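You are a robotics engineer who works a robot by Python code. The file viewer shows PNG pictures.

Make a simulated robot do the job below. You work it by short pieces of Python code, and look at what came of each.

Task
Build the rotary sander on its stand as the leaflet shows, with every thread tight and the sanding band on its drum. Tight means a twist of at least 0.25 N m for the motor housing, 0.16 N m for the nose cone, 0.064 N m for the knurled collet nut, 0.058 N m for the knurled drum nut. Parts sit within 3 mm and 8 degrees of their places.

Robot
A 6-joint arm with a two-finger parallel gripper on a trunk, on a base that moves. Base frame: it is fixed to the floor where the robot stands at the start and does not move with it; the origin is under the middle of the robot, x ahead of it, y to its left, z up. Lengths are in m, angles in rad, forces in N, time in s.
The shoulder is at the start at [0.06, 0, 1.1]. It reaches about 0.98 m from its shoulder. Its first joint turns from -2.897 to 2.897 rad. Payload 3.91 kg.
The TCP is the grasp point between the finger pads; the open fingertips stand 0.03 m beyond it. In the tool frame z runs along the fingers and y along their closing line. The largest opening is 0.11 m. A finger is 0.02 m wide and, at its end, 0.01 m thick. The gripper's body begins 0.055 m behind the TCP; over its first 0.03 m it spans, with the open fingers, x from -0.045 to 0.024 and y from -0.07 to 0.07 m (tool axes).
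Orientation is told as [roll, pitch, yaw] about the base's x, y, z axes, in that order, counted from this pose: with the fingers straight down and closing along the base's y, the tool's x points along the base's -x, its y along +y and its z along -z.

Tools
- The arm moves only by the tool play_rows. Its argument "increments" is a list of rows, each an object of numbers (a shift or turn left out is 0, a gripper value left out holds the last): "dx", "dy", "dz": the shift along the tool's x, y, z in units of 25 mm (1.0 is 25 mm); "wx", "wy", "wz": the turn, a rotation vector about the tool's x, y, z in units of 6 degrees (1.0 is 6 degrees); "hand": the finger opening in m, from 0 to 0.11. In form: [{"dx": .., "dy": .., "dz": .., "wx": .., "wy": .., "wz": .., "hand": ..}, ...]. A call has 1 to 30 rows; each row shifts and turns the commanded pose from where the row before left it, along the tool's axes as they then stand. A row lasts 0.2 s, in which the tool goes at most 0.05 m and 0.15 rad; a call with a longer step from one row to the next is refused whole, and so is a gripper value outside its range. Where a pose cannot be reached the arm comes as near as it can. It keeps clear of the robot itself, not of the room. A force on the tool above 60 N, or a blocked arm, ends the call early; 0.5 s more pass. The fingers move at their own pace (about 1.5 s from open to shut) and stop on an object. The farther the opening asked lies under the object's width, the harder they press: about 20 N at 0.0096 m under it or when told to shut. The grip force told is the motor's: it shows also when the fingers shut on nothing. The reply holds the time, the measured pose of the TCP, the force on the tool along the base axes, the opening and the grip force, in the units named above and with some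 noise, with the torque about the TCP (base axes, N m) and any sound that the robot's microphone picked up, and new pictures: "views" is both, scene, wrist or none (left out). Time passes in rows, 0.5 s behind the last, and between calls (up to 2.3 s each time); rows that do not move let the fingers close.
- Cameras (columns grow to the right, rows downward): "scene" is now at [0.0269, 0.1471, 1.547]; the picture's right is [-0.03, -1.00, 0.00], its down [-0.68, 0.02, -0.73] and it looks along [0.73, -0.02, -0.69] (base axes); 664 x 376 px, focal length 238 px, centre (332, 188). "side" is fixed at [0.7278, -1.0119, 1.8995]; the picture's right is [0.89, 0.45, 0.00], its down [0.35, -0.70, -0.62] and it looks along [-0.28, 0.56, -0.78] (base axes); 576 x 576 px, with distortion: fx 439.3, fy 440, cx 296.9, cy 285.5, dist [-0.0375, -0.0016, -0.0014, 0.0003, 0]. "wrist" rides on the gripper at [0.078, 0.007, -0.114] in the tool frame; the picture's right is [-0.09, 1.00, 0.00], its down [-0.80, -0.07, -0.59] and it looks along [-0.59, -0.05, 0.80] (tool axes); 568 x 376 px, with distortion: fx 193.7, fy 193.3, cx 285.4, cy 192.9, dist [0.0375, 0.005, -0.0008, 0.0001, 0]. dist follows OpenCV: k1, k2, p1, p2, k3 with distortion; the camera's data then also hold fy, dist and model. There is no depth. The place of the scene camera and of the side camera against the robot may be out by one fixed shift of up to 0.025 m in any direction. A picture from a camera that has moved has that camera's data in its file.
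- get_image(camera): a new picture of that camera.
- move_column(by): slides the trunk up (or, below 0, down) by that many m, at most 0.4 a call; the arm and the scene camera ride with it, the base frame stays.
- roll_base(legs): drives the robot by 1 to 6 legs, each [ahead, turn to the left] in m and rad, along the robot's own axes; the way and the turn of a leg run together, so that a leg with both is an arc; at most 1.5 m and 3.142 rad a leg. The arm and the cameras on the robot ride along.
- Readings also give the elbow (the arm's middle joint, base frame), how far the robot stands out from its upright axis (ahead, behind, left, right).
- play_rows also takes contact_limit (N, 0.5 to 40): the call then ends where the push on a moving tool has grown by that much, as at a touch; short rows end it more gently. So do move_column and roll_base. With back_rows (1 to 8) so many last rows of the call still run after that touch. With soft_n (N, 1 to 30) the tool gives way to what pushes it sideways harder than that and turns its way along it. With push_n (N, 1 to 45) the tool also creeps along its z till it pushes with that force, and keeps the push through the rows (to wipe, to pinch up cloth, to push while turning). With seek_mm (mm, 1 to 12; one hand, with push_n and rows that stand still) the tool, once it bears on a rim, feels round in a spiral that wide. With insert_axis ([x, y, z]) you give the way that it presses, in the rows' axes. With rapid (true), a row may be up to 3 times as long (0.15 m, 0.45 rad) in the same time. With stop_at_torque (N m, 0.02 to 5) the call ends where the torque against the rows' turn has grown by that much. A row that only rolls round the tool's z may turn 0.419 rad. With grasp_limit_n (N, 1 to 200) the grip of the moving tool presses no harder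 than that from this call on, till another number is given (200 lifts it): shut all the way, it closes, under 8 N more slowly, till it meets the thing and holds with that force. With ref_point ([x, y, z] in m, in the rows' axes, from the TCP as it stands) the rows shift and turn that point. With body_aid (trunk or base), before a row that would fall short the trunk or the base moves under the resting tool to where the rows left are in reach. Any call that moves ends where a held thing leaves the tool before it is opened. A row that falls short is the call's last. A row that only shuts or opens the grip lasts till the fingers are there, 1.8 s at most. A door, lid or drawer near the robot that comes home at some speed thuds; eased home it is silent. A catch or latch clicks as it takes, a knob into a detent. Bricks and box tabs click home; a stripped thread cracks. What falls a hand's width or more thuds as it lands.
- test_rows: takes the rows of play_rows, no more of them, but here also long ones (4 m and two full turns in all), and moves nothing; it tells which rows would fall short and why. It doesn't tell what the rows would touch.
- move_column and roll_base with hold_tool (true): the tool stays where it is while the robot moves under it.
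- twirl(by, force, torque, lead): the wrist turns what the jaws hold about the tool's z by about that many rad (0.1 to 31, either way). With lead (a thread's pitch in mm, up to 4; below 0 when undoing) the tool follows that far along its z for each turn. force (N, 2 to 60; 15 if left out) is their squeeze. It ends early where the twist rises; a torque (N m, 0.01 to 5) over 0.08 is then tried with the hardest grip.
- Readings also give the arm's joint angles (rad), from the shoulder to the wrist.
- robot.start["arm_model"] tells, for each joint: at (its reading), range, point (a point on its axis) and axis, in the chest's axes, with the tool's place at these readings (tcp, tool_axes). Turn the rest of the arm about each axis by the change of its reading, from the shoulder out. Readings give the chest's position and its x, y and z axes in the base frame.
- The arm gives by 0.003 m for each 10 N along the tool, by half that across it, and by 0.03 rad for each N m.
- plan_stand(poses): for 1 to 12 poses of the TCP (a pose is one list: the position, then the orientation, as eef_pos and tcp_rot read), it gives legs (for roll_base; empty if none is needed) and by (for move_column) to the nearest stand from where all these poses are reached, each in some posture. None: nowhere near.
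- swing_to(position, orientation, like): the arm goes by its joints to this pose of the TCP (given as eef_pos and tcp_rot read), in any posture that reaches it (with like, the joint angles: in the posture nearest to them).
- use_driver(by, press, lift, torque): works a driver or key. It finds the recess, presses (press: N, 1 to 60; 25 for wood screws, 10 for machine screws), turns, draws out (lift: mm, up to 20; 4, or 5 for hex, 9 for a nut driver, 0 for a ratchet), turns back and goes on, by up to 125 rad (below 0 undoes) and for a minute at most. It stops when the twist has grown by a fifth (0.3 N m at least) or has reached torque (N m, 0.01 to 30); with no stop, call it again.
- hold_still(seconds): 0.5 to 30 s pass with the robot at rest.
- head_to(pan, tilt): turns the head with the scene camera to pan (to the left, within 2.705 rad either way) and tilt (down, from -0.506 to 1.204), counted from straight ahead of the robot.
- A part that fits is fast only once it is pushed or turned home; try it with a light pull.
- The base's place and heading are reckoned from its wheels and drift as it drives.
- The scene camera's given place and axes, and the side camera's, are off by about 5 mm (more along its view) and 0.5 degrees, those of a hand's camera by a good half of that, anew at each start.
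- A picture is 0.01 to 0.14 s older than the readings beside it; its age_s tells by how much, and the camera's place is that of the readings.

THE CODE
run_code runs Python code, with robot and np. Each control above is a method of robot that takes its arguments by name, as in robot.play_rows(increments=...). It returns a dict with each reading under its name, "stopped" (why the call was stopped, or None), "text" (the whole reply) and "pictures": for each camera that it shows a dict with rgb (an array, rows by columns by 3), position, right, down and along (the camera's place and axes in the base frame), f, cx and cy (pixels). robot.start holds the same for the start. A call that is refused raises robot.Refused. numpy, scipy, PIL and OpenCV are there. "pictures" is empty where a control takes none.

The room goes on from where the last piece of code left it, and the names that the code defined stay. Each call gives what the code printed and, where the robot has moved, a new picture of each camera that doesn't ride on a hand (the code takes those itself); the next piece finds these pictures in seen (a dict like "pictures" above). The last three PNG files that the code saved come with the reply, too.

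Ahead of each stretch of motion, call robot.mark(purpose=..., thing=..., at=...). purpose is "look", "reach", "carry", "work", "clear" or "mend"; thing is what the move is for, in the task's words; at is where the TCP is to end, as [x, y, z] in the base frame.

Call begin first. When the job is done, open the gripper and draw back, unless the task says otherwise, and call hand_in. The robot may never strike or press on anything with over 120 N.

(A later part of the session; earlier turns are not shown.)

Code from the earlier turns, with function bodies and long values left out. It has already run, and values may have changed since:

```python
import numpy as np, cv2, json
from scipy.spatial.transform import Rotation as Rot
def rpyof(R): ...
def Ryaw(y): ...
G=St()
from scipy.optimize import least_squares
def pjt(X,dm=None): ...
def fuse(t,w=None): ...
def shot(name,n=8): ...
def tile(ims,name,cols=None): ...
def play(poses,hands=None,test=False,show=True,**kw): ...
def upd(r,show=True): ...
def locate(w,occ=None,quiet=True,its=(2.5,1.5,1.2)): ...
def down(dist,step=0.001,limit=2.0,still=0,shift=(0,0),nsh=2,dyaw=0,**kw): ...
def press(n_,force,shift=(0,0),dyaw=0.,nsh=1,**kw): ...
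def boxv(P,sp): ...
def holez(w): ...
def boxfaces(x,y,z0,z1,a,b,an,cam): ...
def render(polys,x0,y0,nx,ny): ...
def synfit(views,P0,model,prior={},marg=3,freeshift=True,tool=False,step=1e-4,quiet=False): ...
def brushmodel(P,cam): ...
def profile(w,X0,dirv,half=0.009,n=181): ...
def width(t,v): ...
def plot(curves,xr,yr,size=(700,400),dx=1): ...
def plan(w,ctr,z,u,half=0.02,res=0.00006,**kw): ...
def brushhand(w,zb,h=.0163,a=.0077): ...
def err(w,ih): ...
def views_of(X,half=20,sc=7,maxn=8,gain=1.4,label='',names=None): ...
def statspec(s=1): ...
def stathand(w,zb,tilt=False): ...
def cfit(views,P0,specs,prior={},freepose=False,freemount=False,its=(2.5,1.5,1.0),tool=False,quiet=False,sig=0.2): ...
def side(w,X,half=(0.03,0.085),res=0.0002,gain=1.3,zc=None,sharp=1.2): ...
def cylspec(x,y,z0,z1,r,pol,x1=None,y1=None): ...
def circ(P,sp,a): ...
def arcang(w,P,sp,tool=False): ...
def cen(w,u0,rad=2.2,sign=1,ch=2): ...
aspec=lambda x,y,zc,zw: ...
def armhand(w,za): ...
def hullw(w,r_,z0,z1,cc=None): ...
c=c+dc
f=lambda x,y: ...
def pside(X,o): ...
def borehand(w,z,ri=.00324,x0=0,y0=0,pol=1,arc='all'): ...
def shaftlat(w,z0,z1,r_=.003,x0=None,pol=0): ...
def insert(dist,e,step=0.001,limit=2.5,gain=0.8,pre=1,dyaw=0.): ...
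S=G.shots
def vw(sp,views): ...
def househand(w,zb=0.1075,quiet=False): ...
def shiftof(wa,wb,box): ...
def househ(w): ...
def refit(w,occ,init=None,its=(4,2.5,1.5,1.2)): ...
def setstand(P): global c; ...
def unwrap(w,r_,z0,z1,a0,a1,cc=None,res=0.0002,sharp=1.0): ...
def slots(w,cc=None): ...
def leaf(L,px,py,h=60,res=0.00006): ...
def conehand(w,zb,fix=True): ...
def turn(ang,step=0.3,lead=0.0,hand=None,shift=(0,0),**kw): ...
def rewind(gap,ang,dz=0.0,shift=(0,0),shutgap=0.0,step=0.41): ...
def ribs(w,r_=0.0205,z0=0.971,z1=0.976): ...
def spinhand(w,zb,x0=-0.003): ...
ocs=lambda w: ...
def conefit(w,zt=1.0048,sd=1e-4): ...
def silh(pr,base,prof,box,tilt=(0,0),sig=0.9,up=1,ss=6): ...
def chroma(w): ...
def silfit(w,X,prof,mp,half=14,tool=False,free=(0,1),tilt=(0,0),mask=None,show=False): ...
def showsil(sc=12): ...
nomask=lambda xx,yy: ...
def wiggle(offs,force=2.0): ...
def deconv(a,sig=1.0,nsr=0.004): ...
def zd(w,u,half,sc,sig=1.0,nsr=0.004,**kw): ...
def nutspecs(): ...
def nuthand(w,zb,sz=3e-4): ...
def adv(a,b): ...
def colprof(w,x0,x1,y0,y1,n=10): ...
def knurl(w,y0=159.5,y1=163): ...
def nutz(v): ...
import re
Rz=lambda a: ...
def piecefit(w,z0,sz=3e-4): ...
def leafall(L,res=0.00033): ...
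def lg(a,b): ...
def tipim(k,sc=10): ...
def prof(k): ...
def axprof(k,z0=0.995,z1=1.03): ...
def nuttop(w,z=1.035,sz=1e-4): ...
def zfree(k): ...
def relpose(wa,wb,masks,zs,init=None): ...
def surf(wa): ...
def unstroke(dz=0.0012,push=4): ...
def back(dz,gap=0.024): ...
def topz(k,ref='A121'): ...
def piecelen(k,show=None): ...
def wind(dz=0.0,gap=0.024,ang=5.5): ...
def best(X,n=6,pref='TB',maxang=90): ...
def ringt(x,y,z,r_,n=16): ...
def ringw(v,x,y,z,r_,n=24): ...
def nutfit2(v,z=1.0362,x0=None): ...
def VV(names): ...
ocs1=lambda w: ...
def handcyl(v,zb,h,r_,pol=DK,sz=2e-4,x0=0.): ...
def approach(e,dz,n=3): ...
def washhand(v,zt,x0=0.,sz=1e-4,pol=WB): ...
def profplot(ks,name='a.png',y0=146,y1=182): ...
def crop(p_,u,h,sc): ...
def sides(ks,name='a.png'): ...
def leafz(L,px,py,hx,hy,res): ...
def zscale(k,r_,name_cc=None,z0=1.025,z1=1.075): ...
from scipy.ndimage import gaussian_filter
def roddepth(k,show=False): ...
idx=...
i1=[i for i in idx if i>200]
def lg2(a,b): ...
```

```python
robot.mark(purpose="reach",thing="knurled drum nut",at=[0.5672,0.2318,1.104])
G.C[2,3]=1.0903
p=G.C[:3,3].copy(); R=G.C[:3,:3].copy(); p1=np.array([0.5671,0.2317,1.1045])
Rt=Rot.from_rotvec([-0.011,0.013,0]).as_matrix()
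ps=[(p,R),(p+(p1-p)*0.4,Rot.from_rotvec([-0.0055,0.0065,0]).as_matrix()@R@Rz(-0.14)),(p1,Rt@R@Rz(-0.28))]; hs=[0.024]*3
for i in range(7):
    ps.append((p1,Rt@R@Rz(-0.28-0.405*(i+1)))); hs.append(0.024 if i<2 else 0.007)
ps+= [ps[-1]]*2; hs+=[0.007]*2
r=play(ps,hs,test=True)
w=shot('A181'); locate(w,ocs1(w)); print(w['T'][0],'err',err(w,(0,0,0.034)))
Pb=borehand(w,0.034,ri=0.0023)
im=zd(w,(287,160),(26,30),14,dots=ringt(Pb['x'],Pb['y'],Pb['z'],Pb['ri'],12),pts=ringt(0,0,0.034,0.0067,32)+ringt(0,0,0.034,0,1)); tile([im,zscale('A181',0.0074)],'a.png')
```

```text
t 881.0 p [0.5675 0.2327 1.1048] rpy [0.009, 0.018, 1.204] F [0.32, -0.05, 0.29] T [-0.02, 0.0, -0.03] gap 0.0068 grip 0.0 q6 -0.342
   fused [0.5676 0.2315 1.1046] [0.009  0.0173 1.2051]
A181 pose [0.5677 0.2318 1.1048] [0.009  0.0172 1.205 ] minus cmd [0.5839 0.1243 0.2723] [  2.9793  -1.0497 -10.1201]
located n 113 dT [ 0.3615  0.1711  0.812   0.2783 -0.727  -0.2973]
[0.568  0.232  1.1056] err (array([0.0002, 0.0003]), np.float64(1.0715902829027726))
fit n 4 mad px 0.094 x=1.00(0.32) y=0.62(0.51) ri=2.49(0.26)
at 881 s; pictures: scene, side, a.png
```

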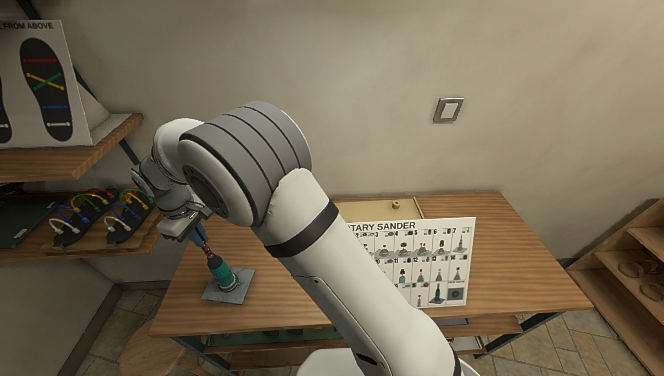

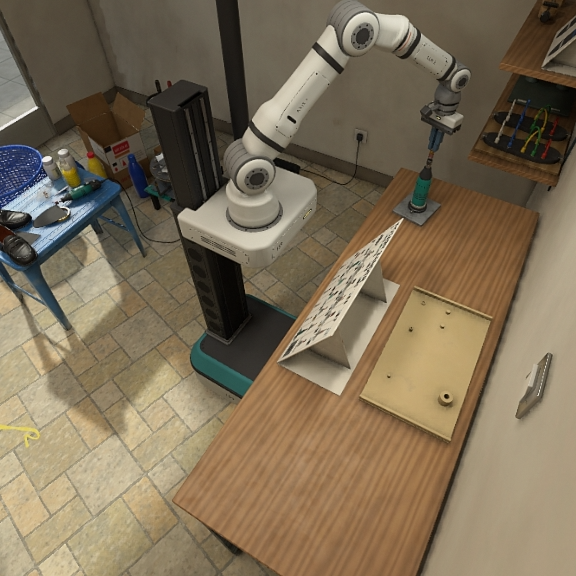

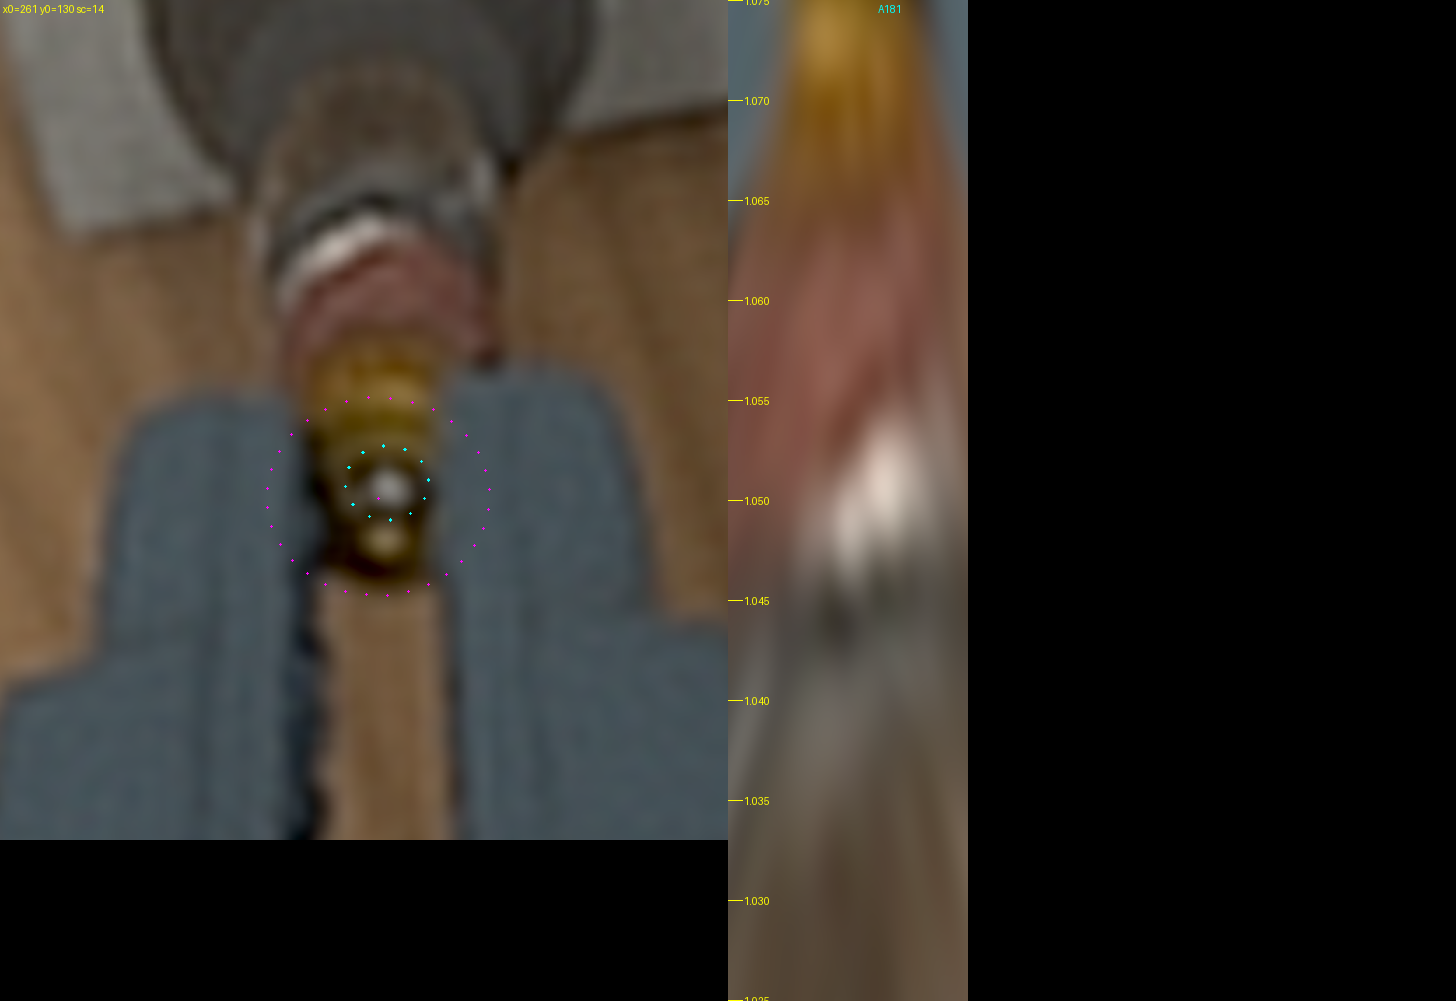

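```python
r=down(0.009,step=0.001,limit=1.8,shift=(-0.0007,0.0001))
w=shot('A182'); locate(w,ocs1(w)); print(w['T'][0],'err',err(w,(0,0,0.030)))
im=zd(w,(287,160),(26,30),14,pts=ringt(0,0,0.030,0.0067,32)+ringt(0,0,0.030,0,1)); tile([im,zscale('A182',0.0074)],'a.png')
```

```text
t 883.1 p [0.5666 0.2321 1.0983] rpy [0.009, 0.018, 1.202] F [-0.1, -0.3, 0.5] T [-0.01, -0.03, -0.01] gap 0.0068 grip 0.0 q6 -0.34
   >> stopped in row 8: the force on the tool changed by as much as was asked; the commanded pose now lies on the row's line, as far along as the tool got
   fused [0.5666 0.2316 1.0985] [0.009  0.0172 1.2042]
A182 pose [0.5665 0.2319 1.0985] [0.009  0.0172 1.2045] minus cmd [0.0836 0.127  0.0444] [  2.993   -1.1248 -10.6368]
located n 112 dT [ 0.7273  0.2385  1.0477  0.4217 -1.423  -0.5141]
[0.5672 0.2322 1.0995] err (array([-0.0006,  0.0005]), np.float64(1.0695357333131528))
at 883 s; pictures: scene, side, a.png
```

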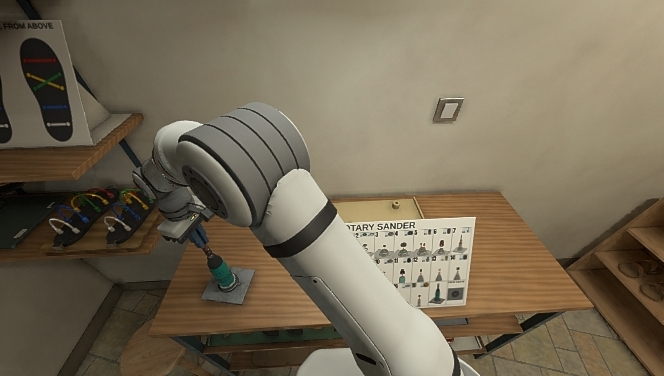

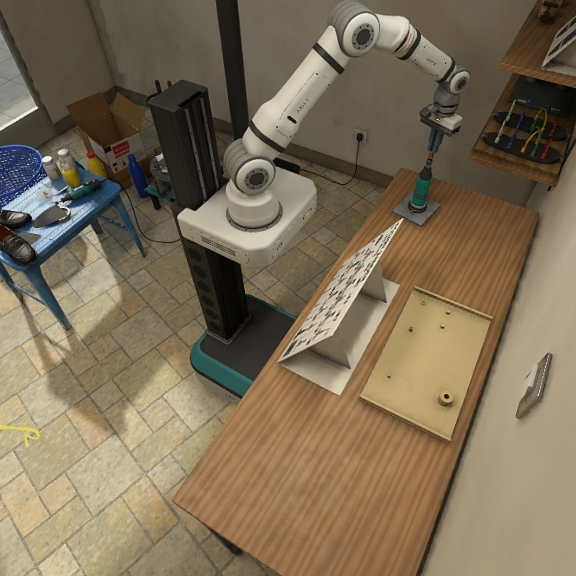

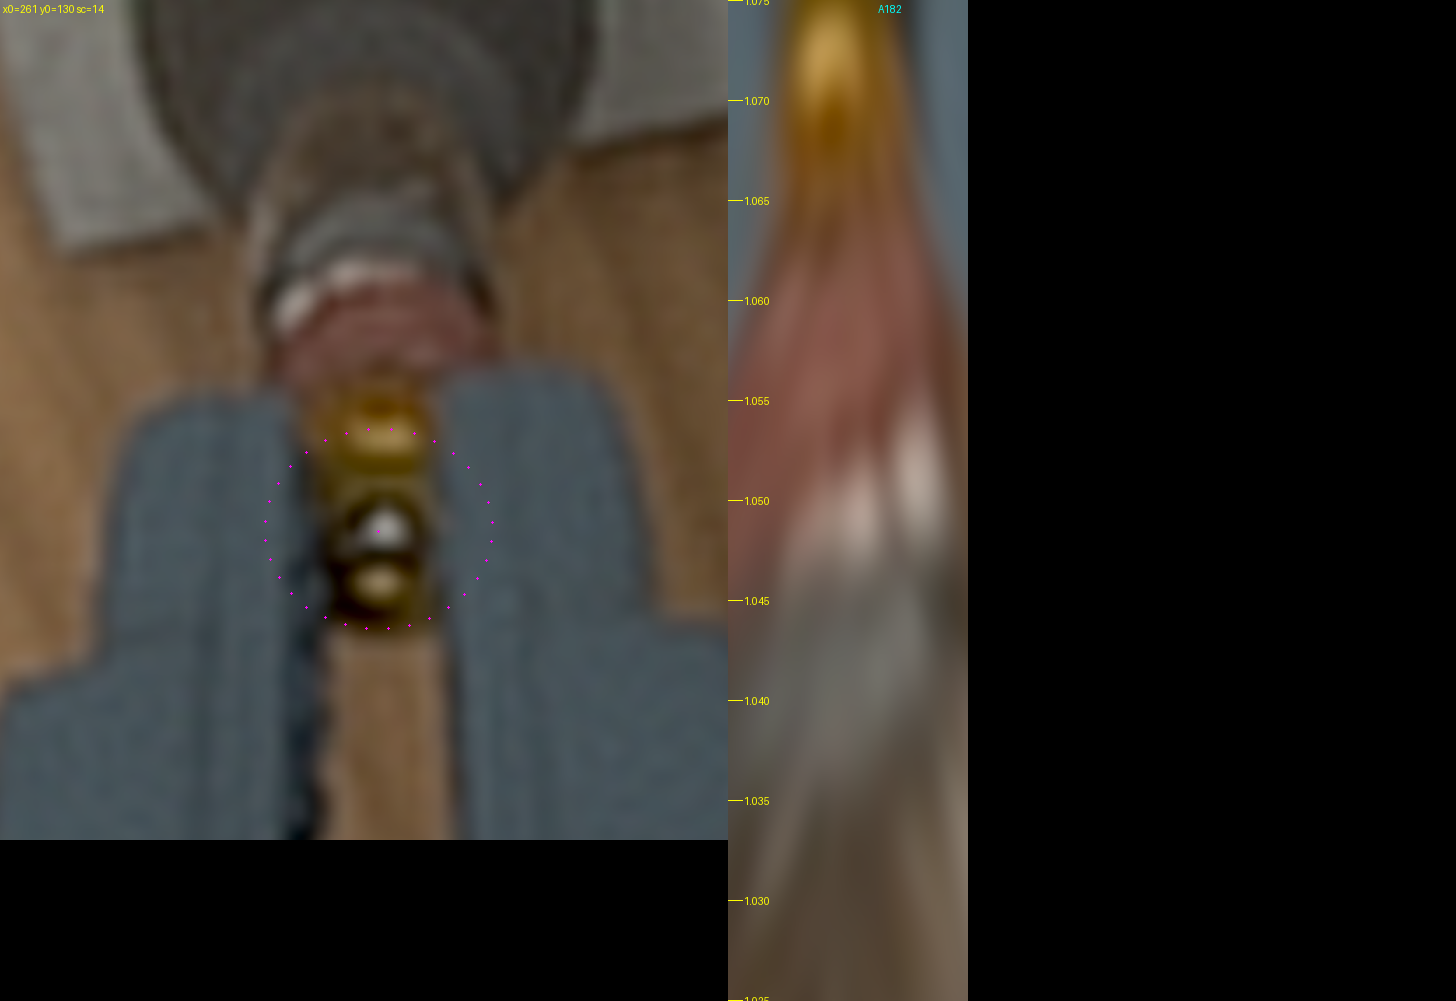

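```python
robot.mark(purpose="work",thing="knurled drum nut",at=[0.5670,0.2319,1.093])
r=press(8,14)
w=shot('A183'); locate(w,ocs1(w)); print(w['T'][0],'err',err(w,(0,0,0.030)))
im=zd(w,(287,160),(26,30),14,pts=ringt(0,0,0.030,0.0067,32)+ringt(0,0,0.030,0,1)); tile([im,zscale('A183',0.0074)],'a.png')
```

```text
t 884.8 p [0.5667 0.2321 1.098 ] rpy [0.005, 0.011, 1.205] F [0.05, -0.05, 12.52] T [0.01, -0.02, -0.01] gap 0.0068 grip 0.0 q6 -0.34
   fused [0.5678 0.2316 1.099 ] [0.0061 0.0111 1.2042]
A183 pose [0.5674 0.2318 1.0988] [0.0063 0.0113 1.2044] minus cmd [ 1.0203 -0.0385 -0.0918] [  7.6082  -5.697  -10.6897]
located n 112 dT [ 0.1353  0.3497  0.9375  0.6353 -0.2717 -0.4089]
[0.5676 0.2321 1.0997] err (array([-0.0001,  0.0006]), np.float64(1.0697147984929958))
at 885 s; pictures: scene, side, a.png
```

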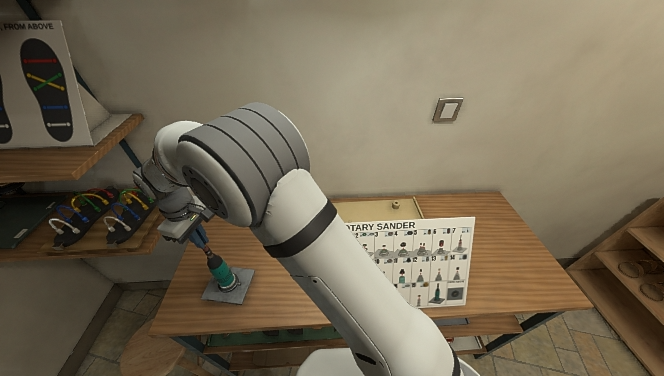

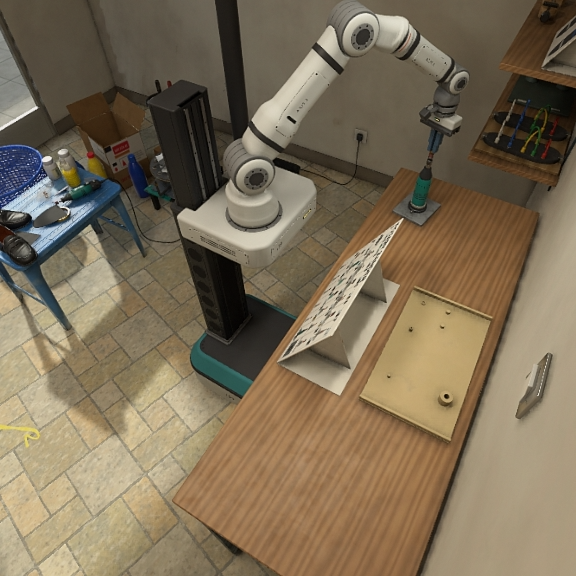

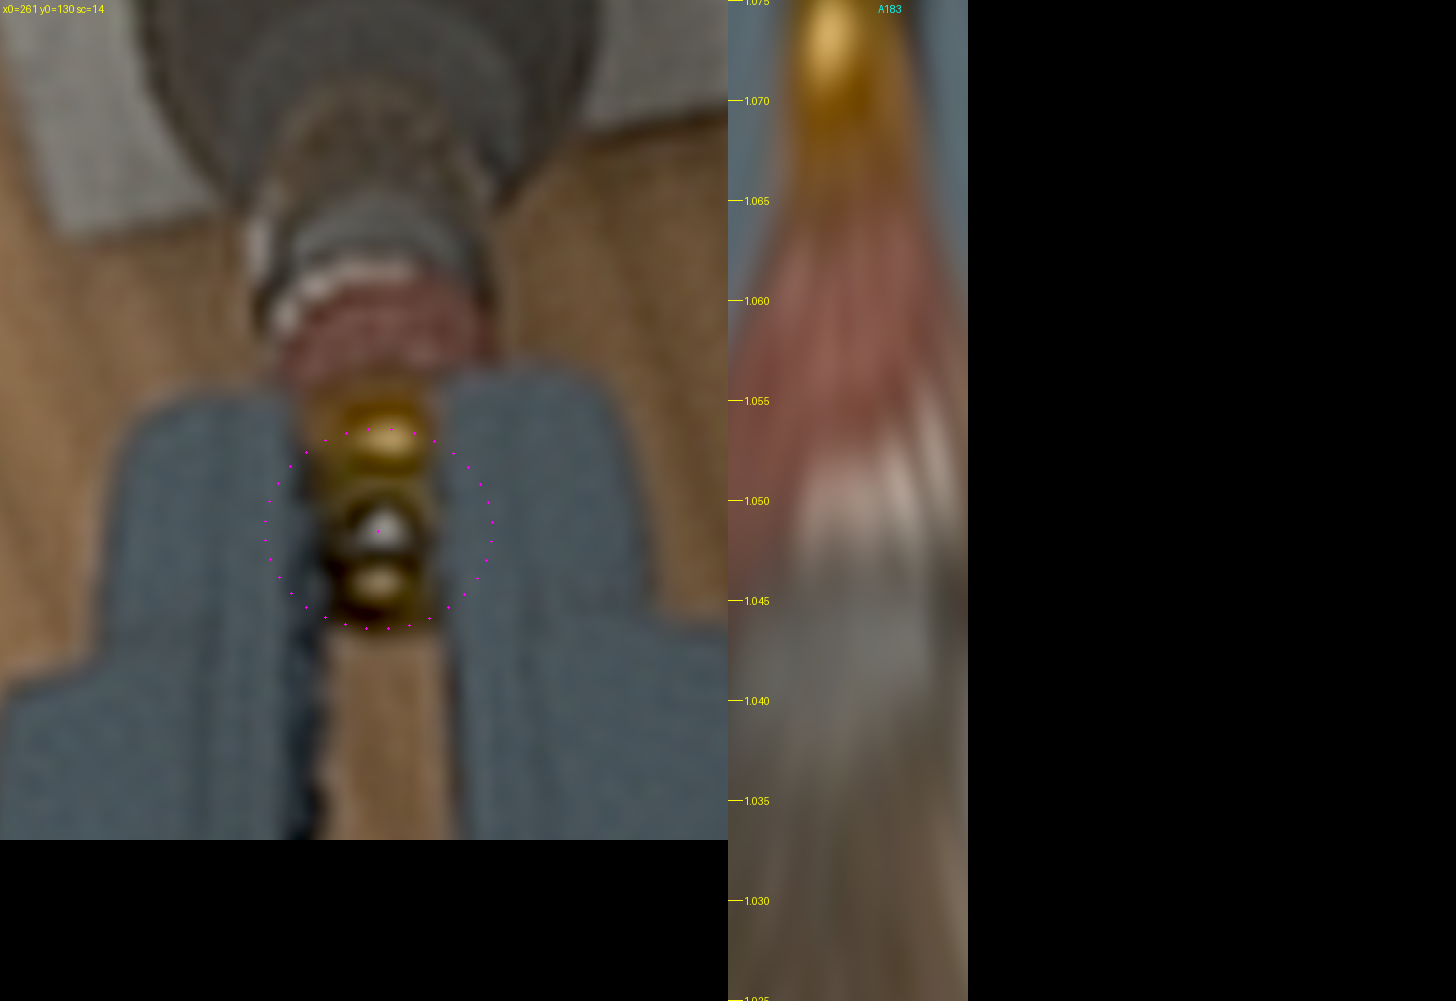

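```python
r=press(10,44)
w=shot('A184'); locate(w,ocs1(w)); print(w['T'][0],'err',err(w,(0,0,0.030)))
im=zd(w,(287,160),(26,30),14,pts=ringt(0,0,0.030,0.0067,32)+ringt(0,0,0.030,0,1)); tile([im,zscale('A184',0.0074)],'a.png')
```

```text
t 887.0 p [0.5662 0.2319 1.0982] rpy [0.001, 0.0, 1.204] F [-0.04, -0.08, 39.31] T [-0.04, -0.03, -0.01] gap 0.0068 grip 0.1 q6 -0.34
   fused [0.567  0.2323 1.0983] [ 0.0018 -0.002   1.2046]
A184 pose [0.5667 0.2322 1.0984] [ 0.0019 -0.0017  1.2046] minus cmd [0.3442 0.3562 0.1271] [ 18.1658 -14.3952 -10.4107]
located n 112 dT [ 0.2414  0.3031  0.9948  0.5441 -0.4792 -0.1489]
[0.567  0.2325 1.0994] err (array([-0.0004,  0.0013]), np.float64(1.069379133393506))
at 887 s; pictures: scene, side, a.png
```

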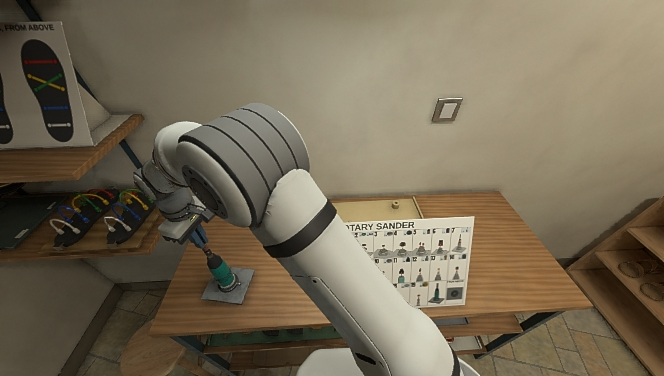

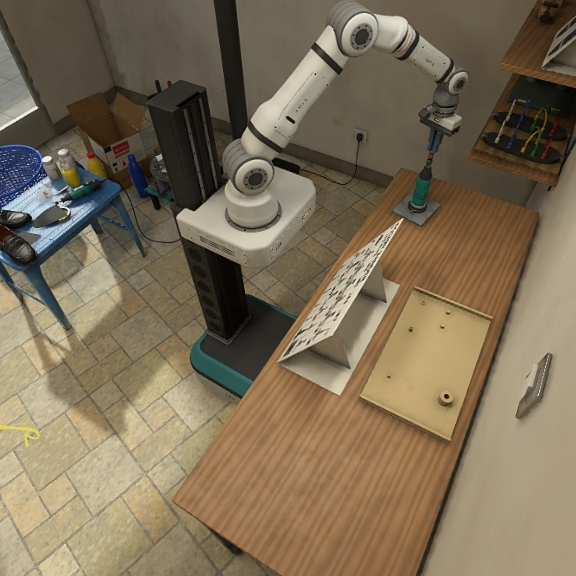

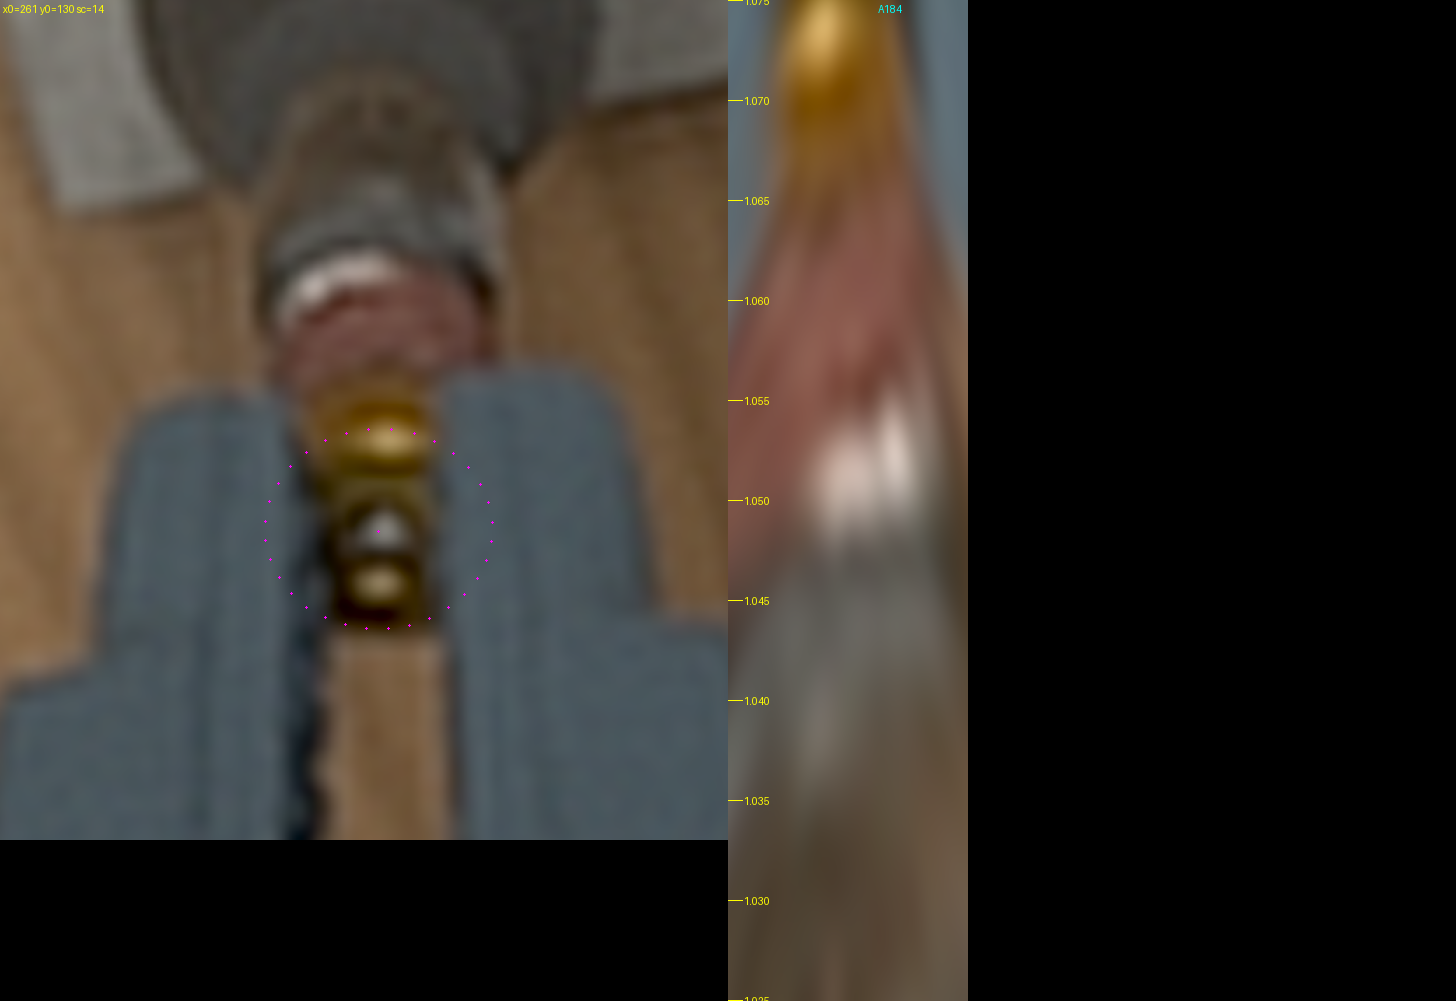

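```python
r=turn(0.9,step=0.06,push_n=44,stop_at_torque=0.08)
w=shot('A185'); locate(w,ocs1(w)); print(w['T'][0],'err',err(w,(0,0,0.030)))
im=zd(w,(287,160),(26,30),14,pts=ringt(0,0,0.030,0.0067,32)+ringt(0,0,0.030,0,1)); tile([im,zscale('A185',0.0074)],'a.png')
```

```text
t 893.4 p [0.5663 0.2318 1.0982] rpy [0.003, 0.001, 0.311] F [-0.5, 0.0, 43.5] T [0.02, 0.0, 0.03] gap 0.0068 grip 0.0 q6 0.553
   fused [0.5676 0.2317 1.0985] [0.003  0.0014 0.3104]
A185 pose [0.5674 0.2316 1.0982] [0.003  0.0017 0.3103] minus cmd [ 1.0364 -0.2333 -0.1946] [ 18.3315 -13.01    -4.77  ]
located n 115 dT [-0.3269 -0.0413  0.6219 -0.1807  0.4931 -0.7567]
[0.5671 0.2315 1.0988] err (array([-0.0004,  0.0003]), np.float64(1.0688023888354174))
at 894 s; pictures: scene, side, a.png
```

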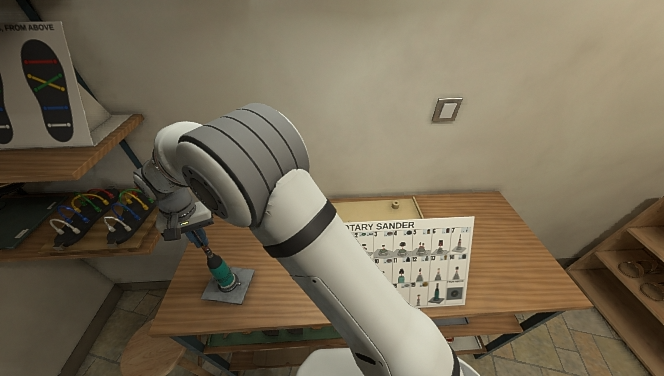

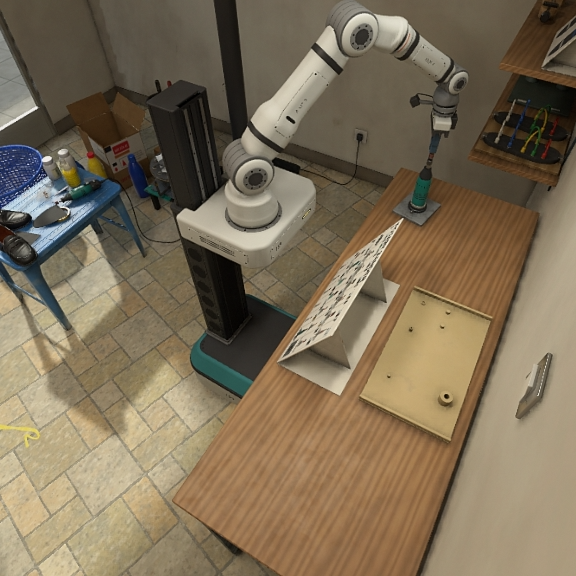

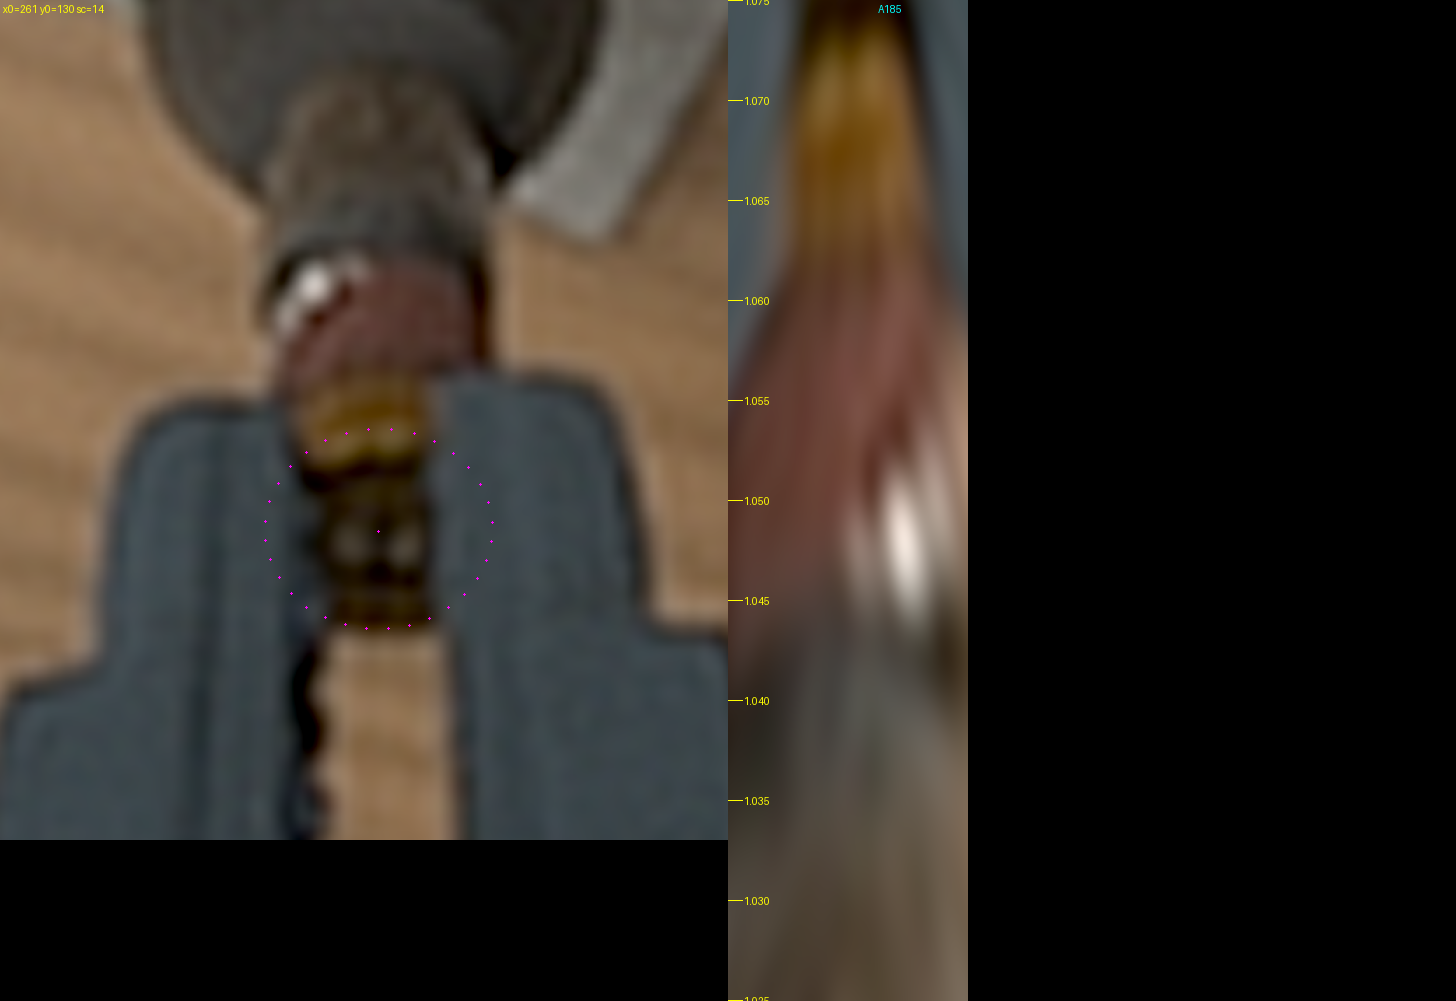

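```python
tile([zd(S[k],(287,142),(14,12),22,auto=99) for k in ['A182','A183','A184','A185']],'b.png',2)
p=G.C[:3,3].copy(); R=G.C[:3,:3].copy()
ps=[(p-[0,0,d],R) for d in (0.001,0.002,0.0028,0.0028,0.0028,0.0028)]
r=play(ps)
```

```text
t 894.8 p [0.5662 0.2319 1.0981] rpy [0.001, 0.001, 0.311] F [-0.18, -0.2, 48.66] T [0.04, -0.03, 0.03] gap 0.0068 grip 0.0 q6 0.555
   fused [0.5667 0.232  1.098 ] [0.002  0.0015 0.3104]
at 895 s; pictures: scene, side, b.png
```

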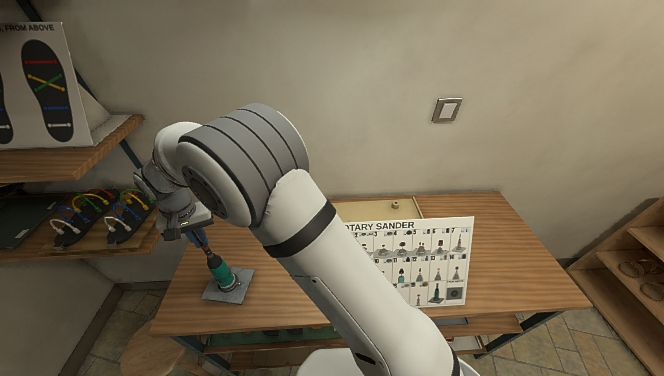

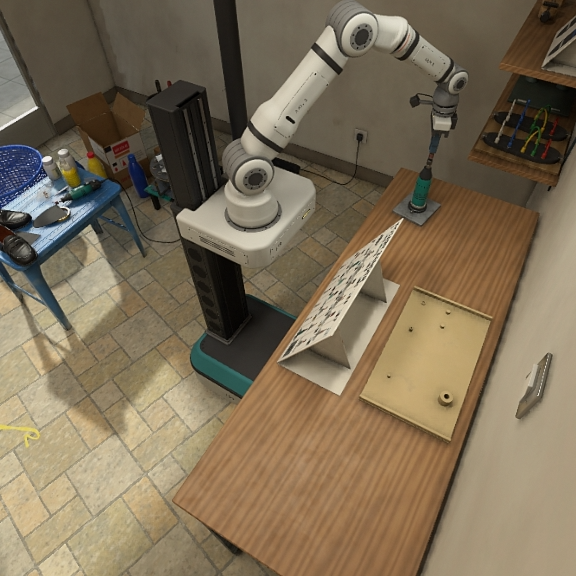

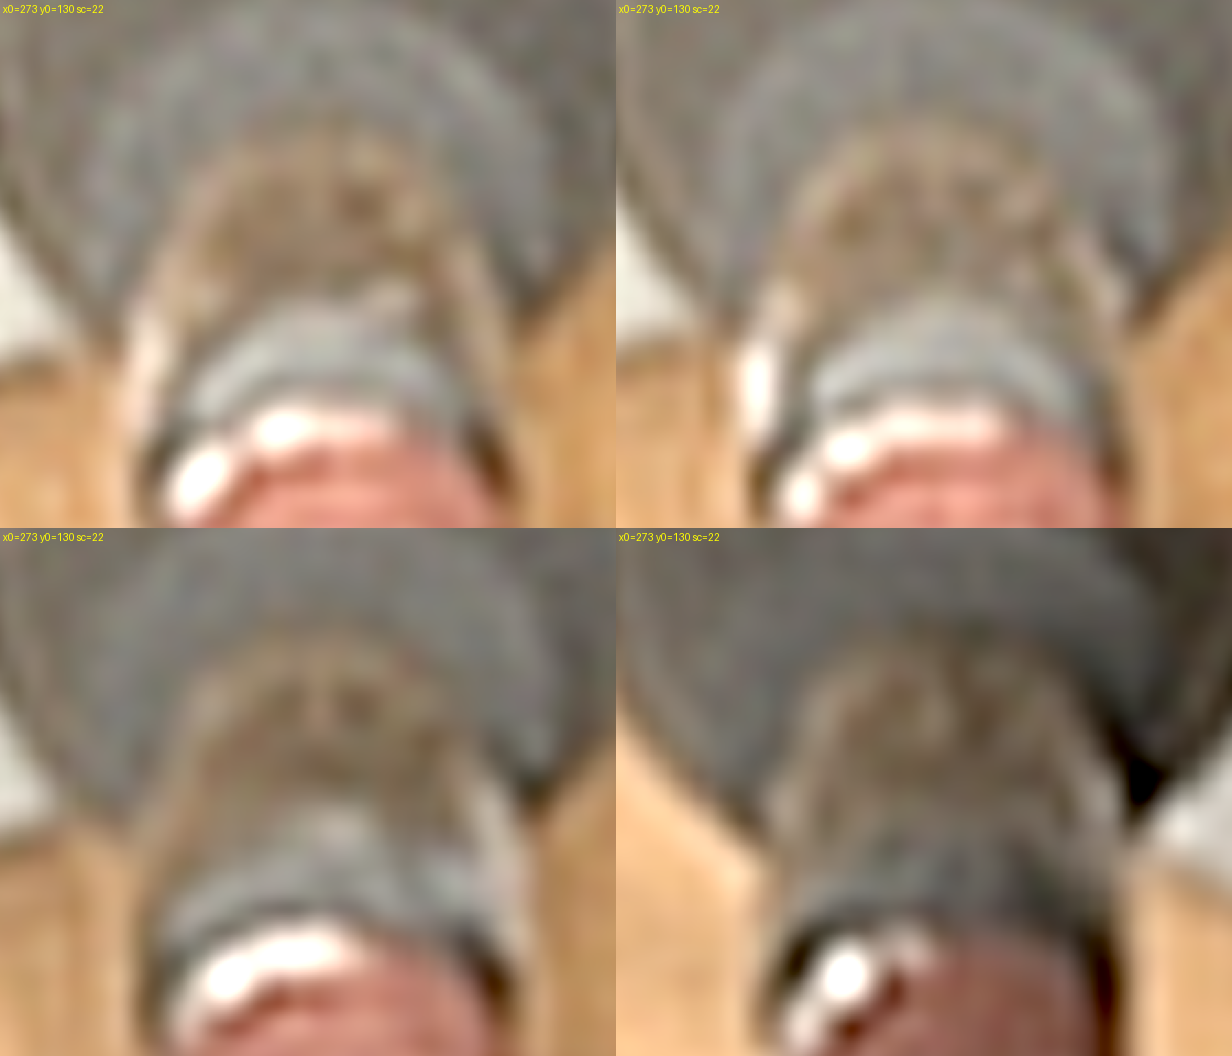

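```python
def tq(n=10):
    T=[];F=[]
    for i in range(n):
        r=upd(robot.hold_still(seconds=0.5),show=False); T.append(r['ft_torque']); F.append(r.get('mean force',r['wrist_force']))
    T=np.array(T); print('Tz',T[:,2],'mean',T.mean(0).round(3),'F',np.mean(F,0).round(2)); return T
T=tq(8)
print(G.r['text'])
```

```text
Tz [-0.04 -0.04  0.02  0.01 -0.02 -0.01  0.02 -0.02] mean [ 0.01  -0.046 -0.01 ] F [-0.35 -0.22 48.73]
time: 898.9
eef_pos: [0.5662, 0.2319, 1.0981]
tcp_rot: [0.001, 0.001, 0.311]
wrist_force: [0.0, -0.4, 49.2]
mean force: [-0.18, -0.22, 48.49]
ft_torque: [-0.01, -0.07, -0.02]
finger_gap: 0.0068
grip_force: 0.0
joint angles: [-0.941, 0.66, 0.0, 1.51, 0.003, 0.976, 0.555]
elbow: [0.3564, -0.0155, 1.4781]
trunk travel left (down, up): [-0.61, 0.0]
robot x, y, heading: [0.1195, -0.2194, -0.075]
stands out: [0.469, 0.26, 0.544, 0.263]
chest position: [0.1173, -0.2223, 1.1852]
chest axes: [[0.9972, -0.0741, 0.0024], [0.0741, 0.9972, 0.0026], [-0.0026, -0.0025, 1.0]]
head pan, tilt: [-0.028, 0.754]
at 899 s; pictures: scene, side
```

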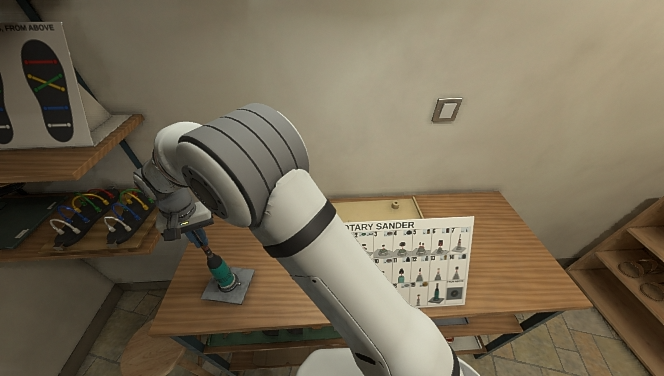

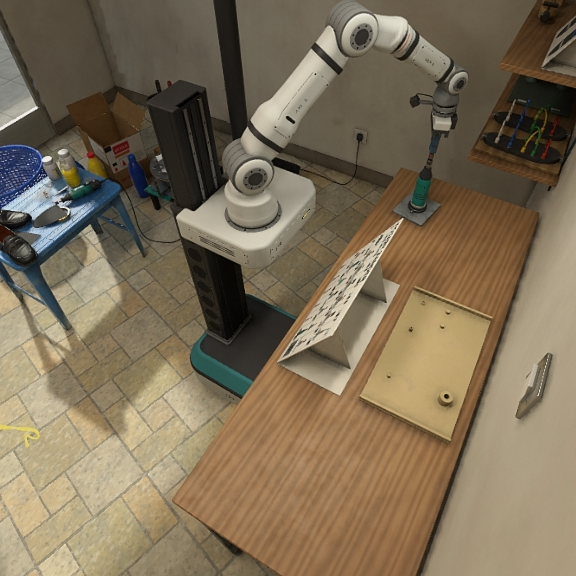

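```python
p=G.C[:3,3].copy(); R=G.C[:3,:3].copy(); q=p-[0,0,0.0028]
ps=[(p-[0,0,0.0014],R),(q,R),(q,R)]+[(q,R@Rz(0.07*(i+1))) for i in range(6)]
r=play(ps,stop_at_torque=0.075)
w=shot('A186'); locate(w,ocs1(w)); print(w['T'][0],'err',err(w,(0,0,0.030)))
im=zd(w,(287,160),(26,30),14,pts=ringt(0,0,0.030,0.0067,32)+ringt(0,0,0.030,0,1)); tile([im,zscale('A186',0.0074)],'a.png')
```

```text
t 900.3 p [0.5689 0.2343 1.0995] rpy [0.005, -0.005, 0.263] F [0.8, 0.4, 5.0] T [0.02, 0.01, -0.02] gap 0.0068 grip 0.1 q6 0.6
   >> stopped in row 6: the torque grew by the amount asked; the commanded pose is now the measured one
   fused [0.5702 0.2344 1.0994] [ 0.0062 -0.0052  0.2634]
A186 pose [0.5698 0.2343 1.0991] [ 0.0063 -0.0052  0.2637] minus cmd [-0.0098  0.0807  2.0963] [ 7.4264 -3.394   0.3076]
located n 116 dT [-0.2392 -0.1908  0.3781 -0.5349  0.4001 -0.2769]
[0.5696 0.2341 1.0995] err (array([0.0023, 0.003 ]), np.float64(1.0695109170184973))
at 900 s; pictures: scene, side, a.png
```

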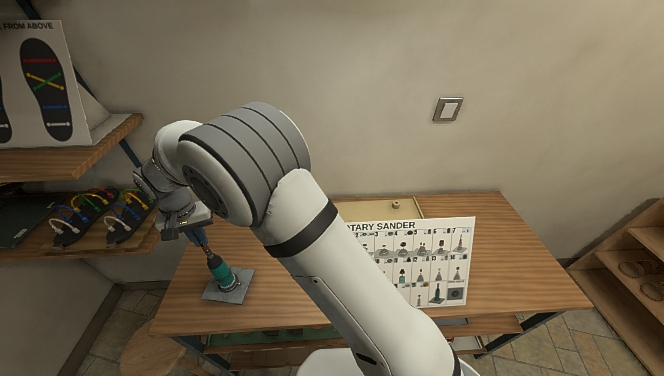

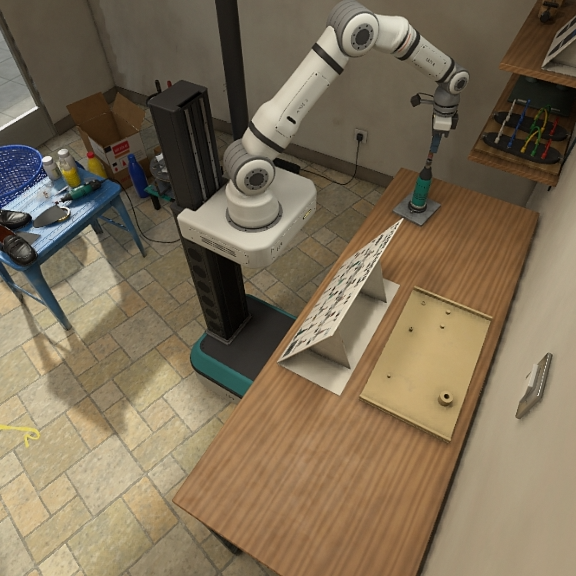

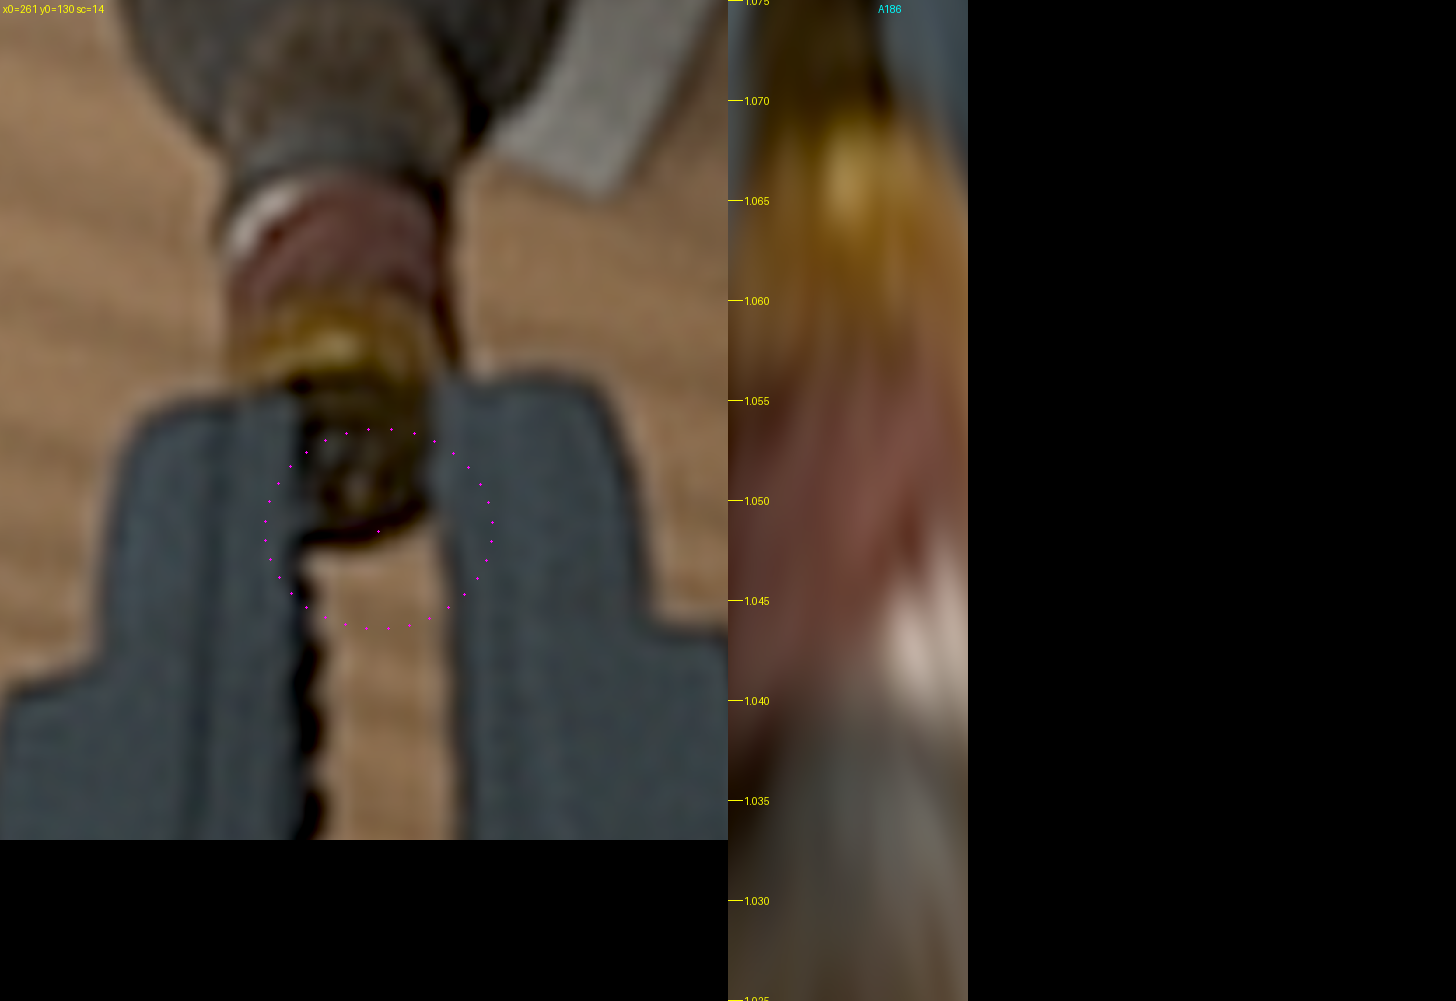

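```python
ims=[]
for k in ['A185','A186']:
    v=S[k]; pts=[]
    for z,r_ in ((1.0048,0.0125),(0.975,0.0205),(1.0362,0.0082),(1.0695,0.0067)):
        pts+=ringw(v,c[0]+0.0003,c[1]-0.0005,z,r_,32)
    ims.append(zd(v,(284,130),(40,55),9,pts=pts))
tile(ims,'a.png')
```

```text
at 900 s; pictures: a.png
```

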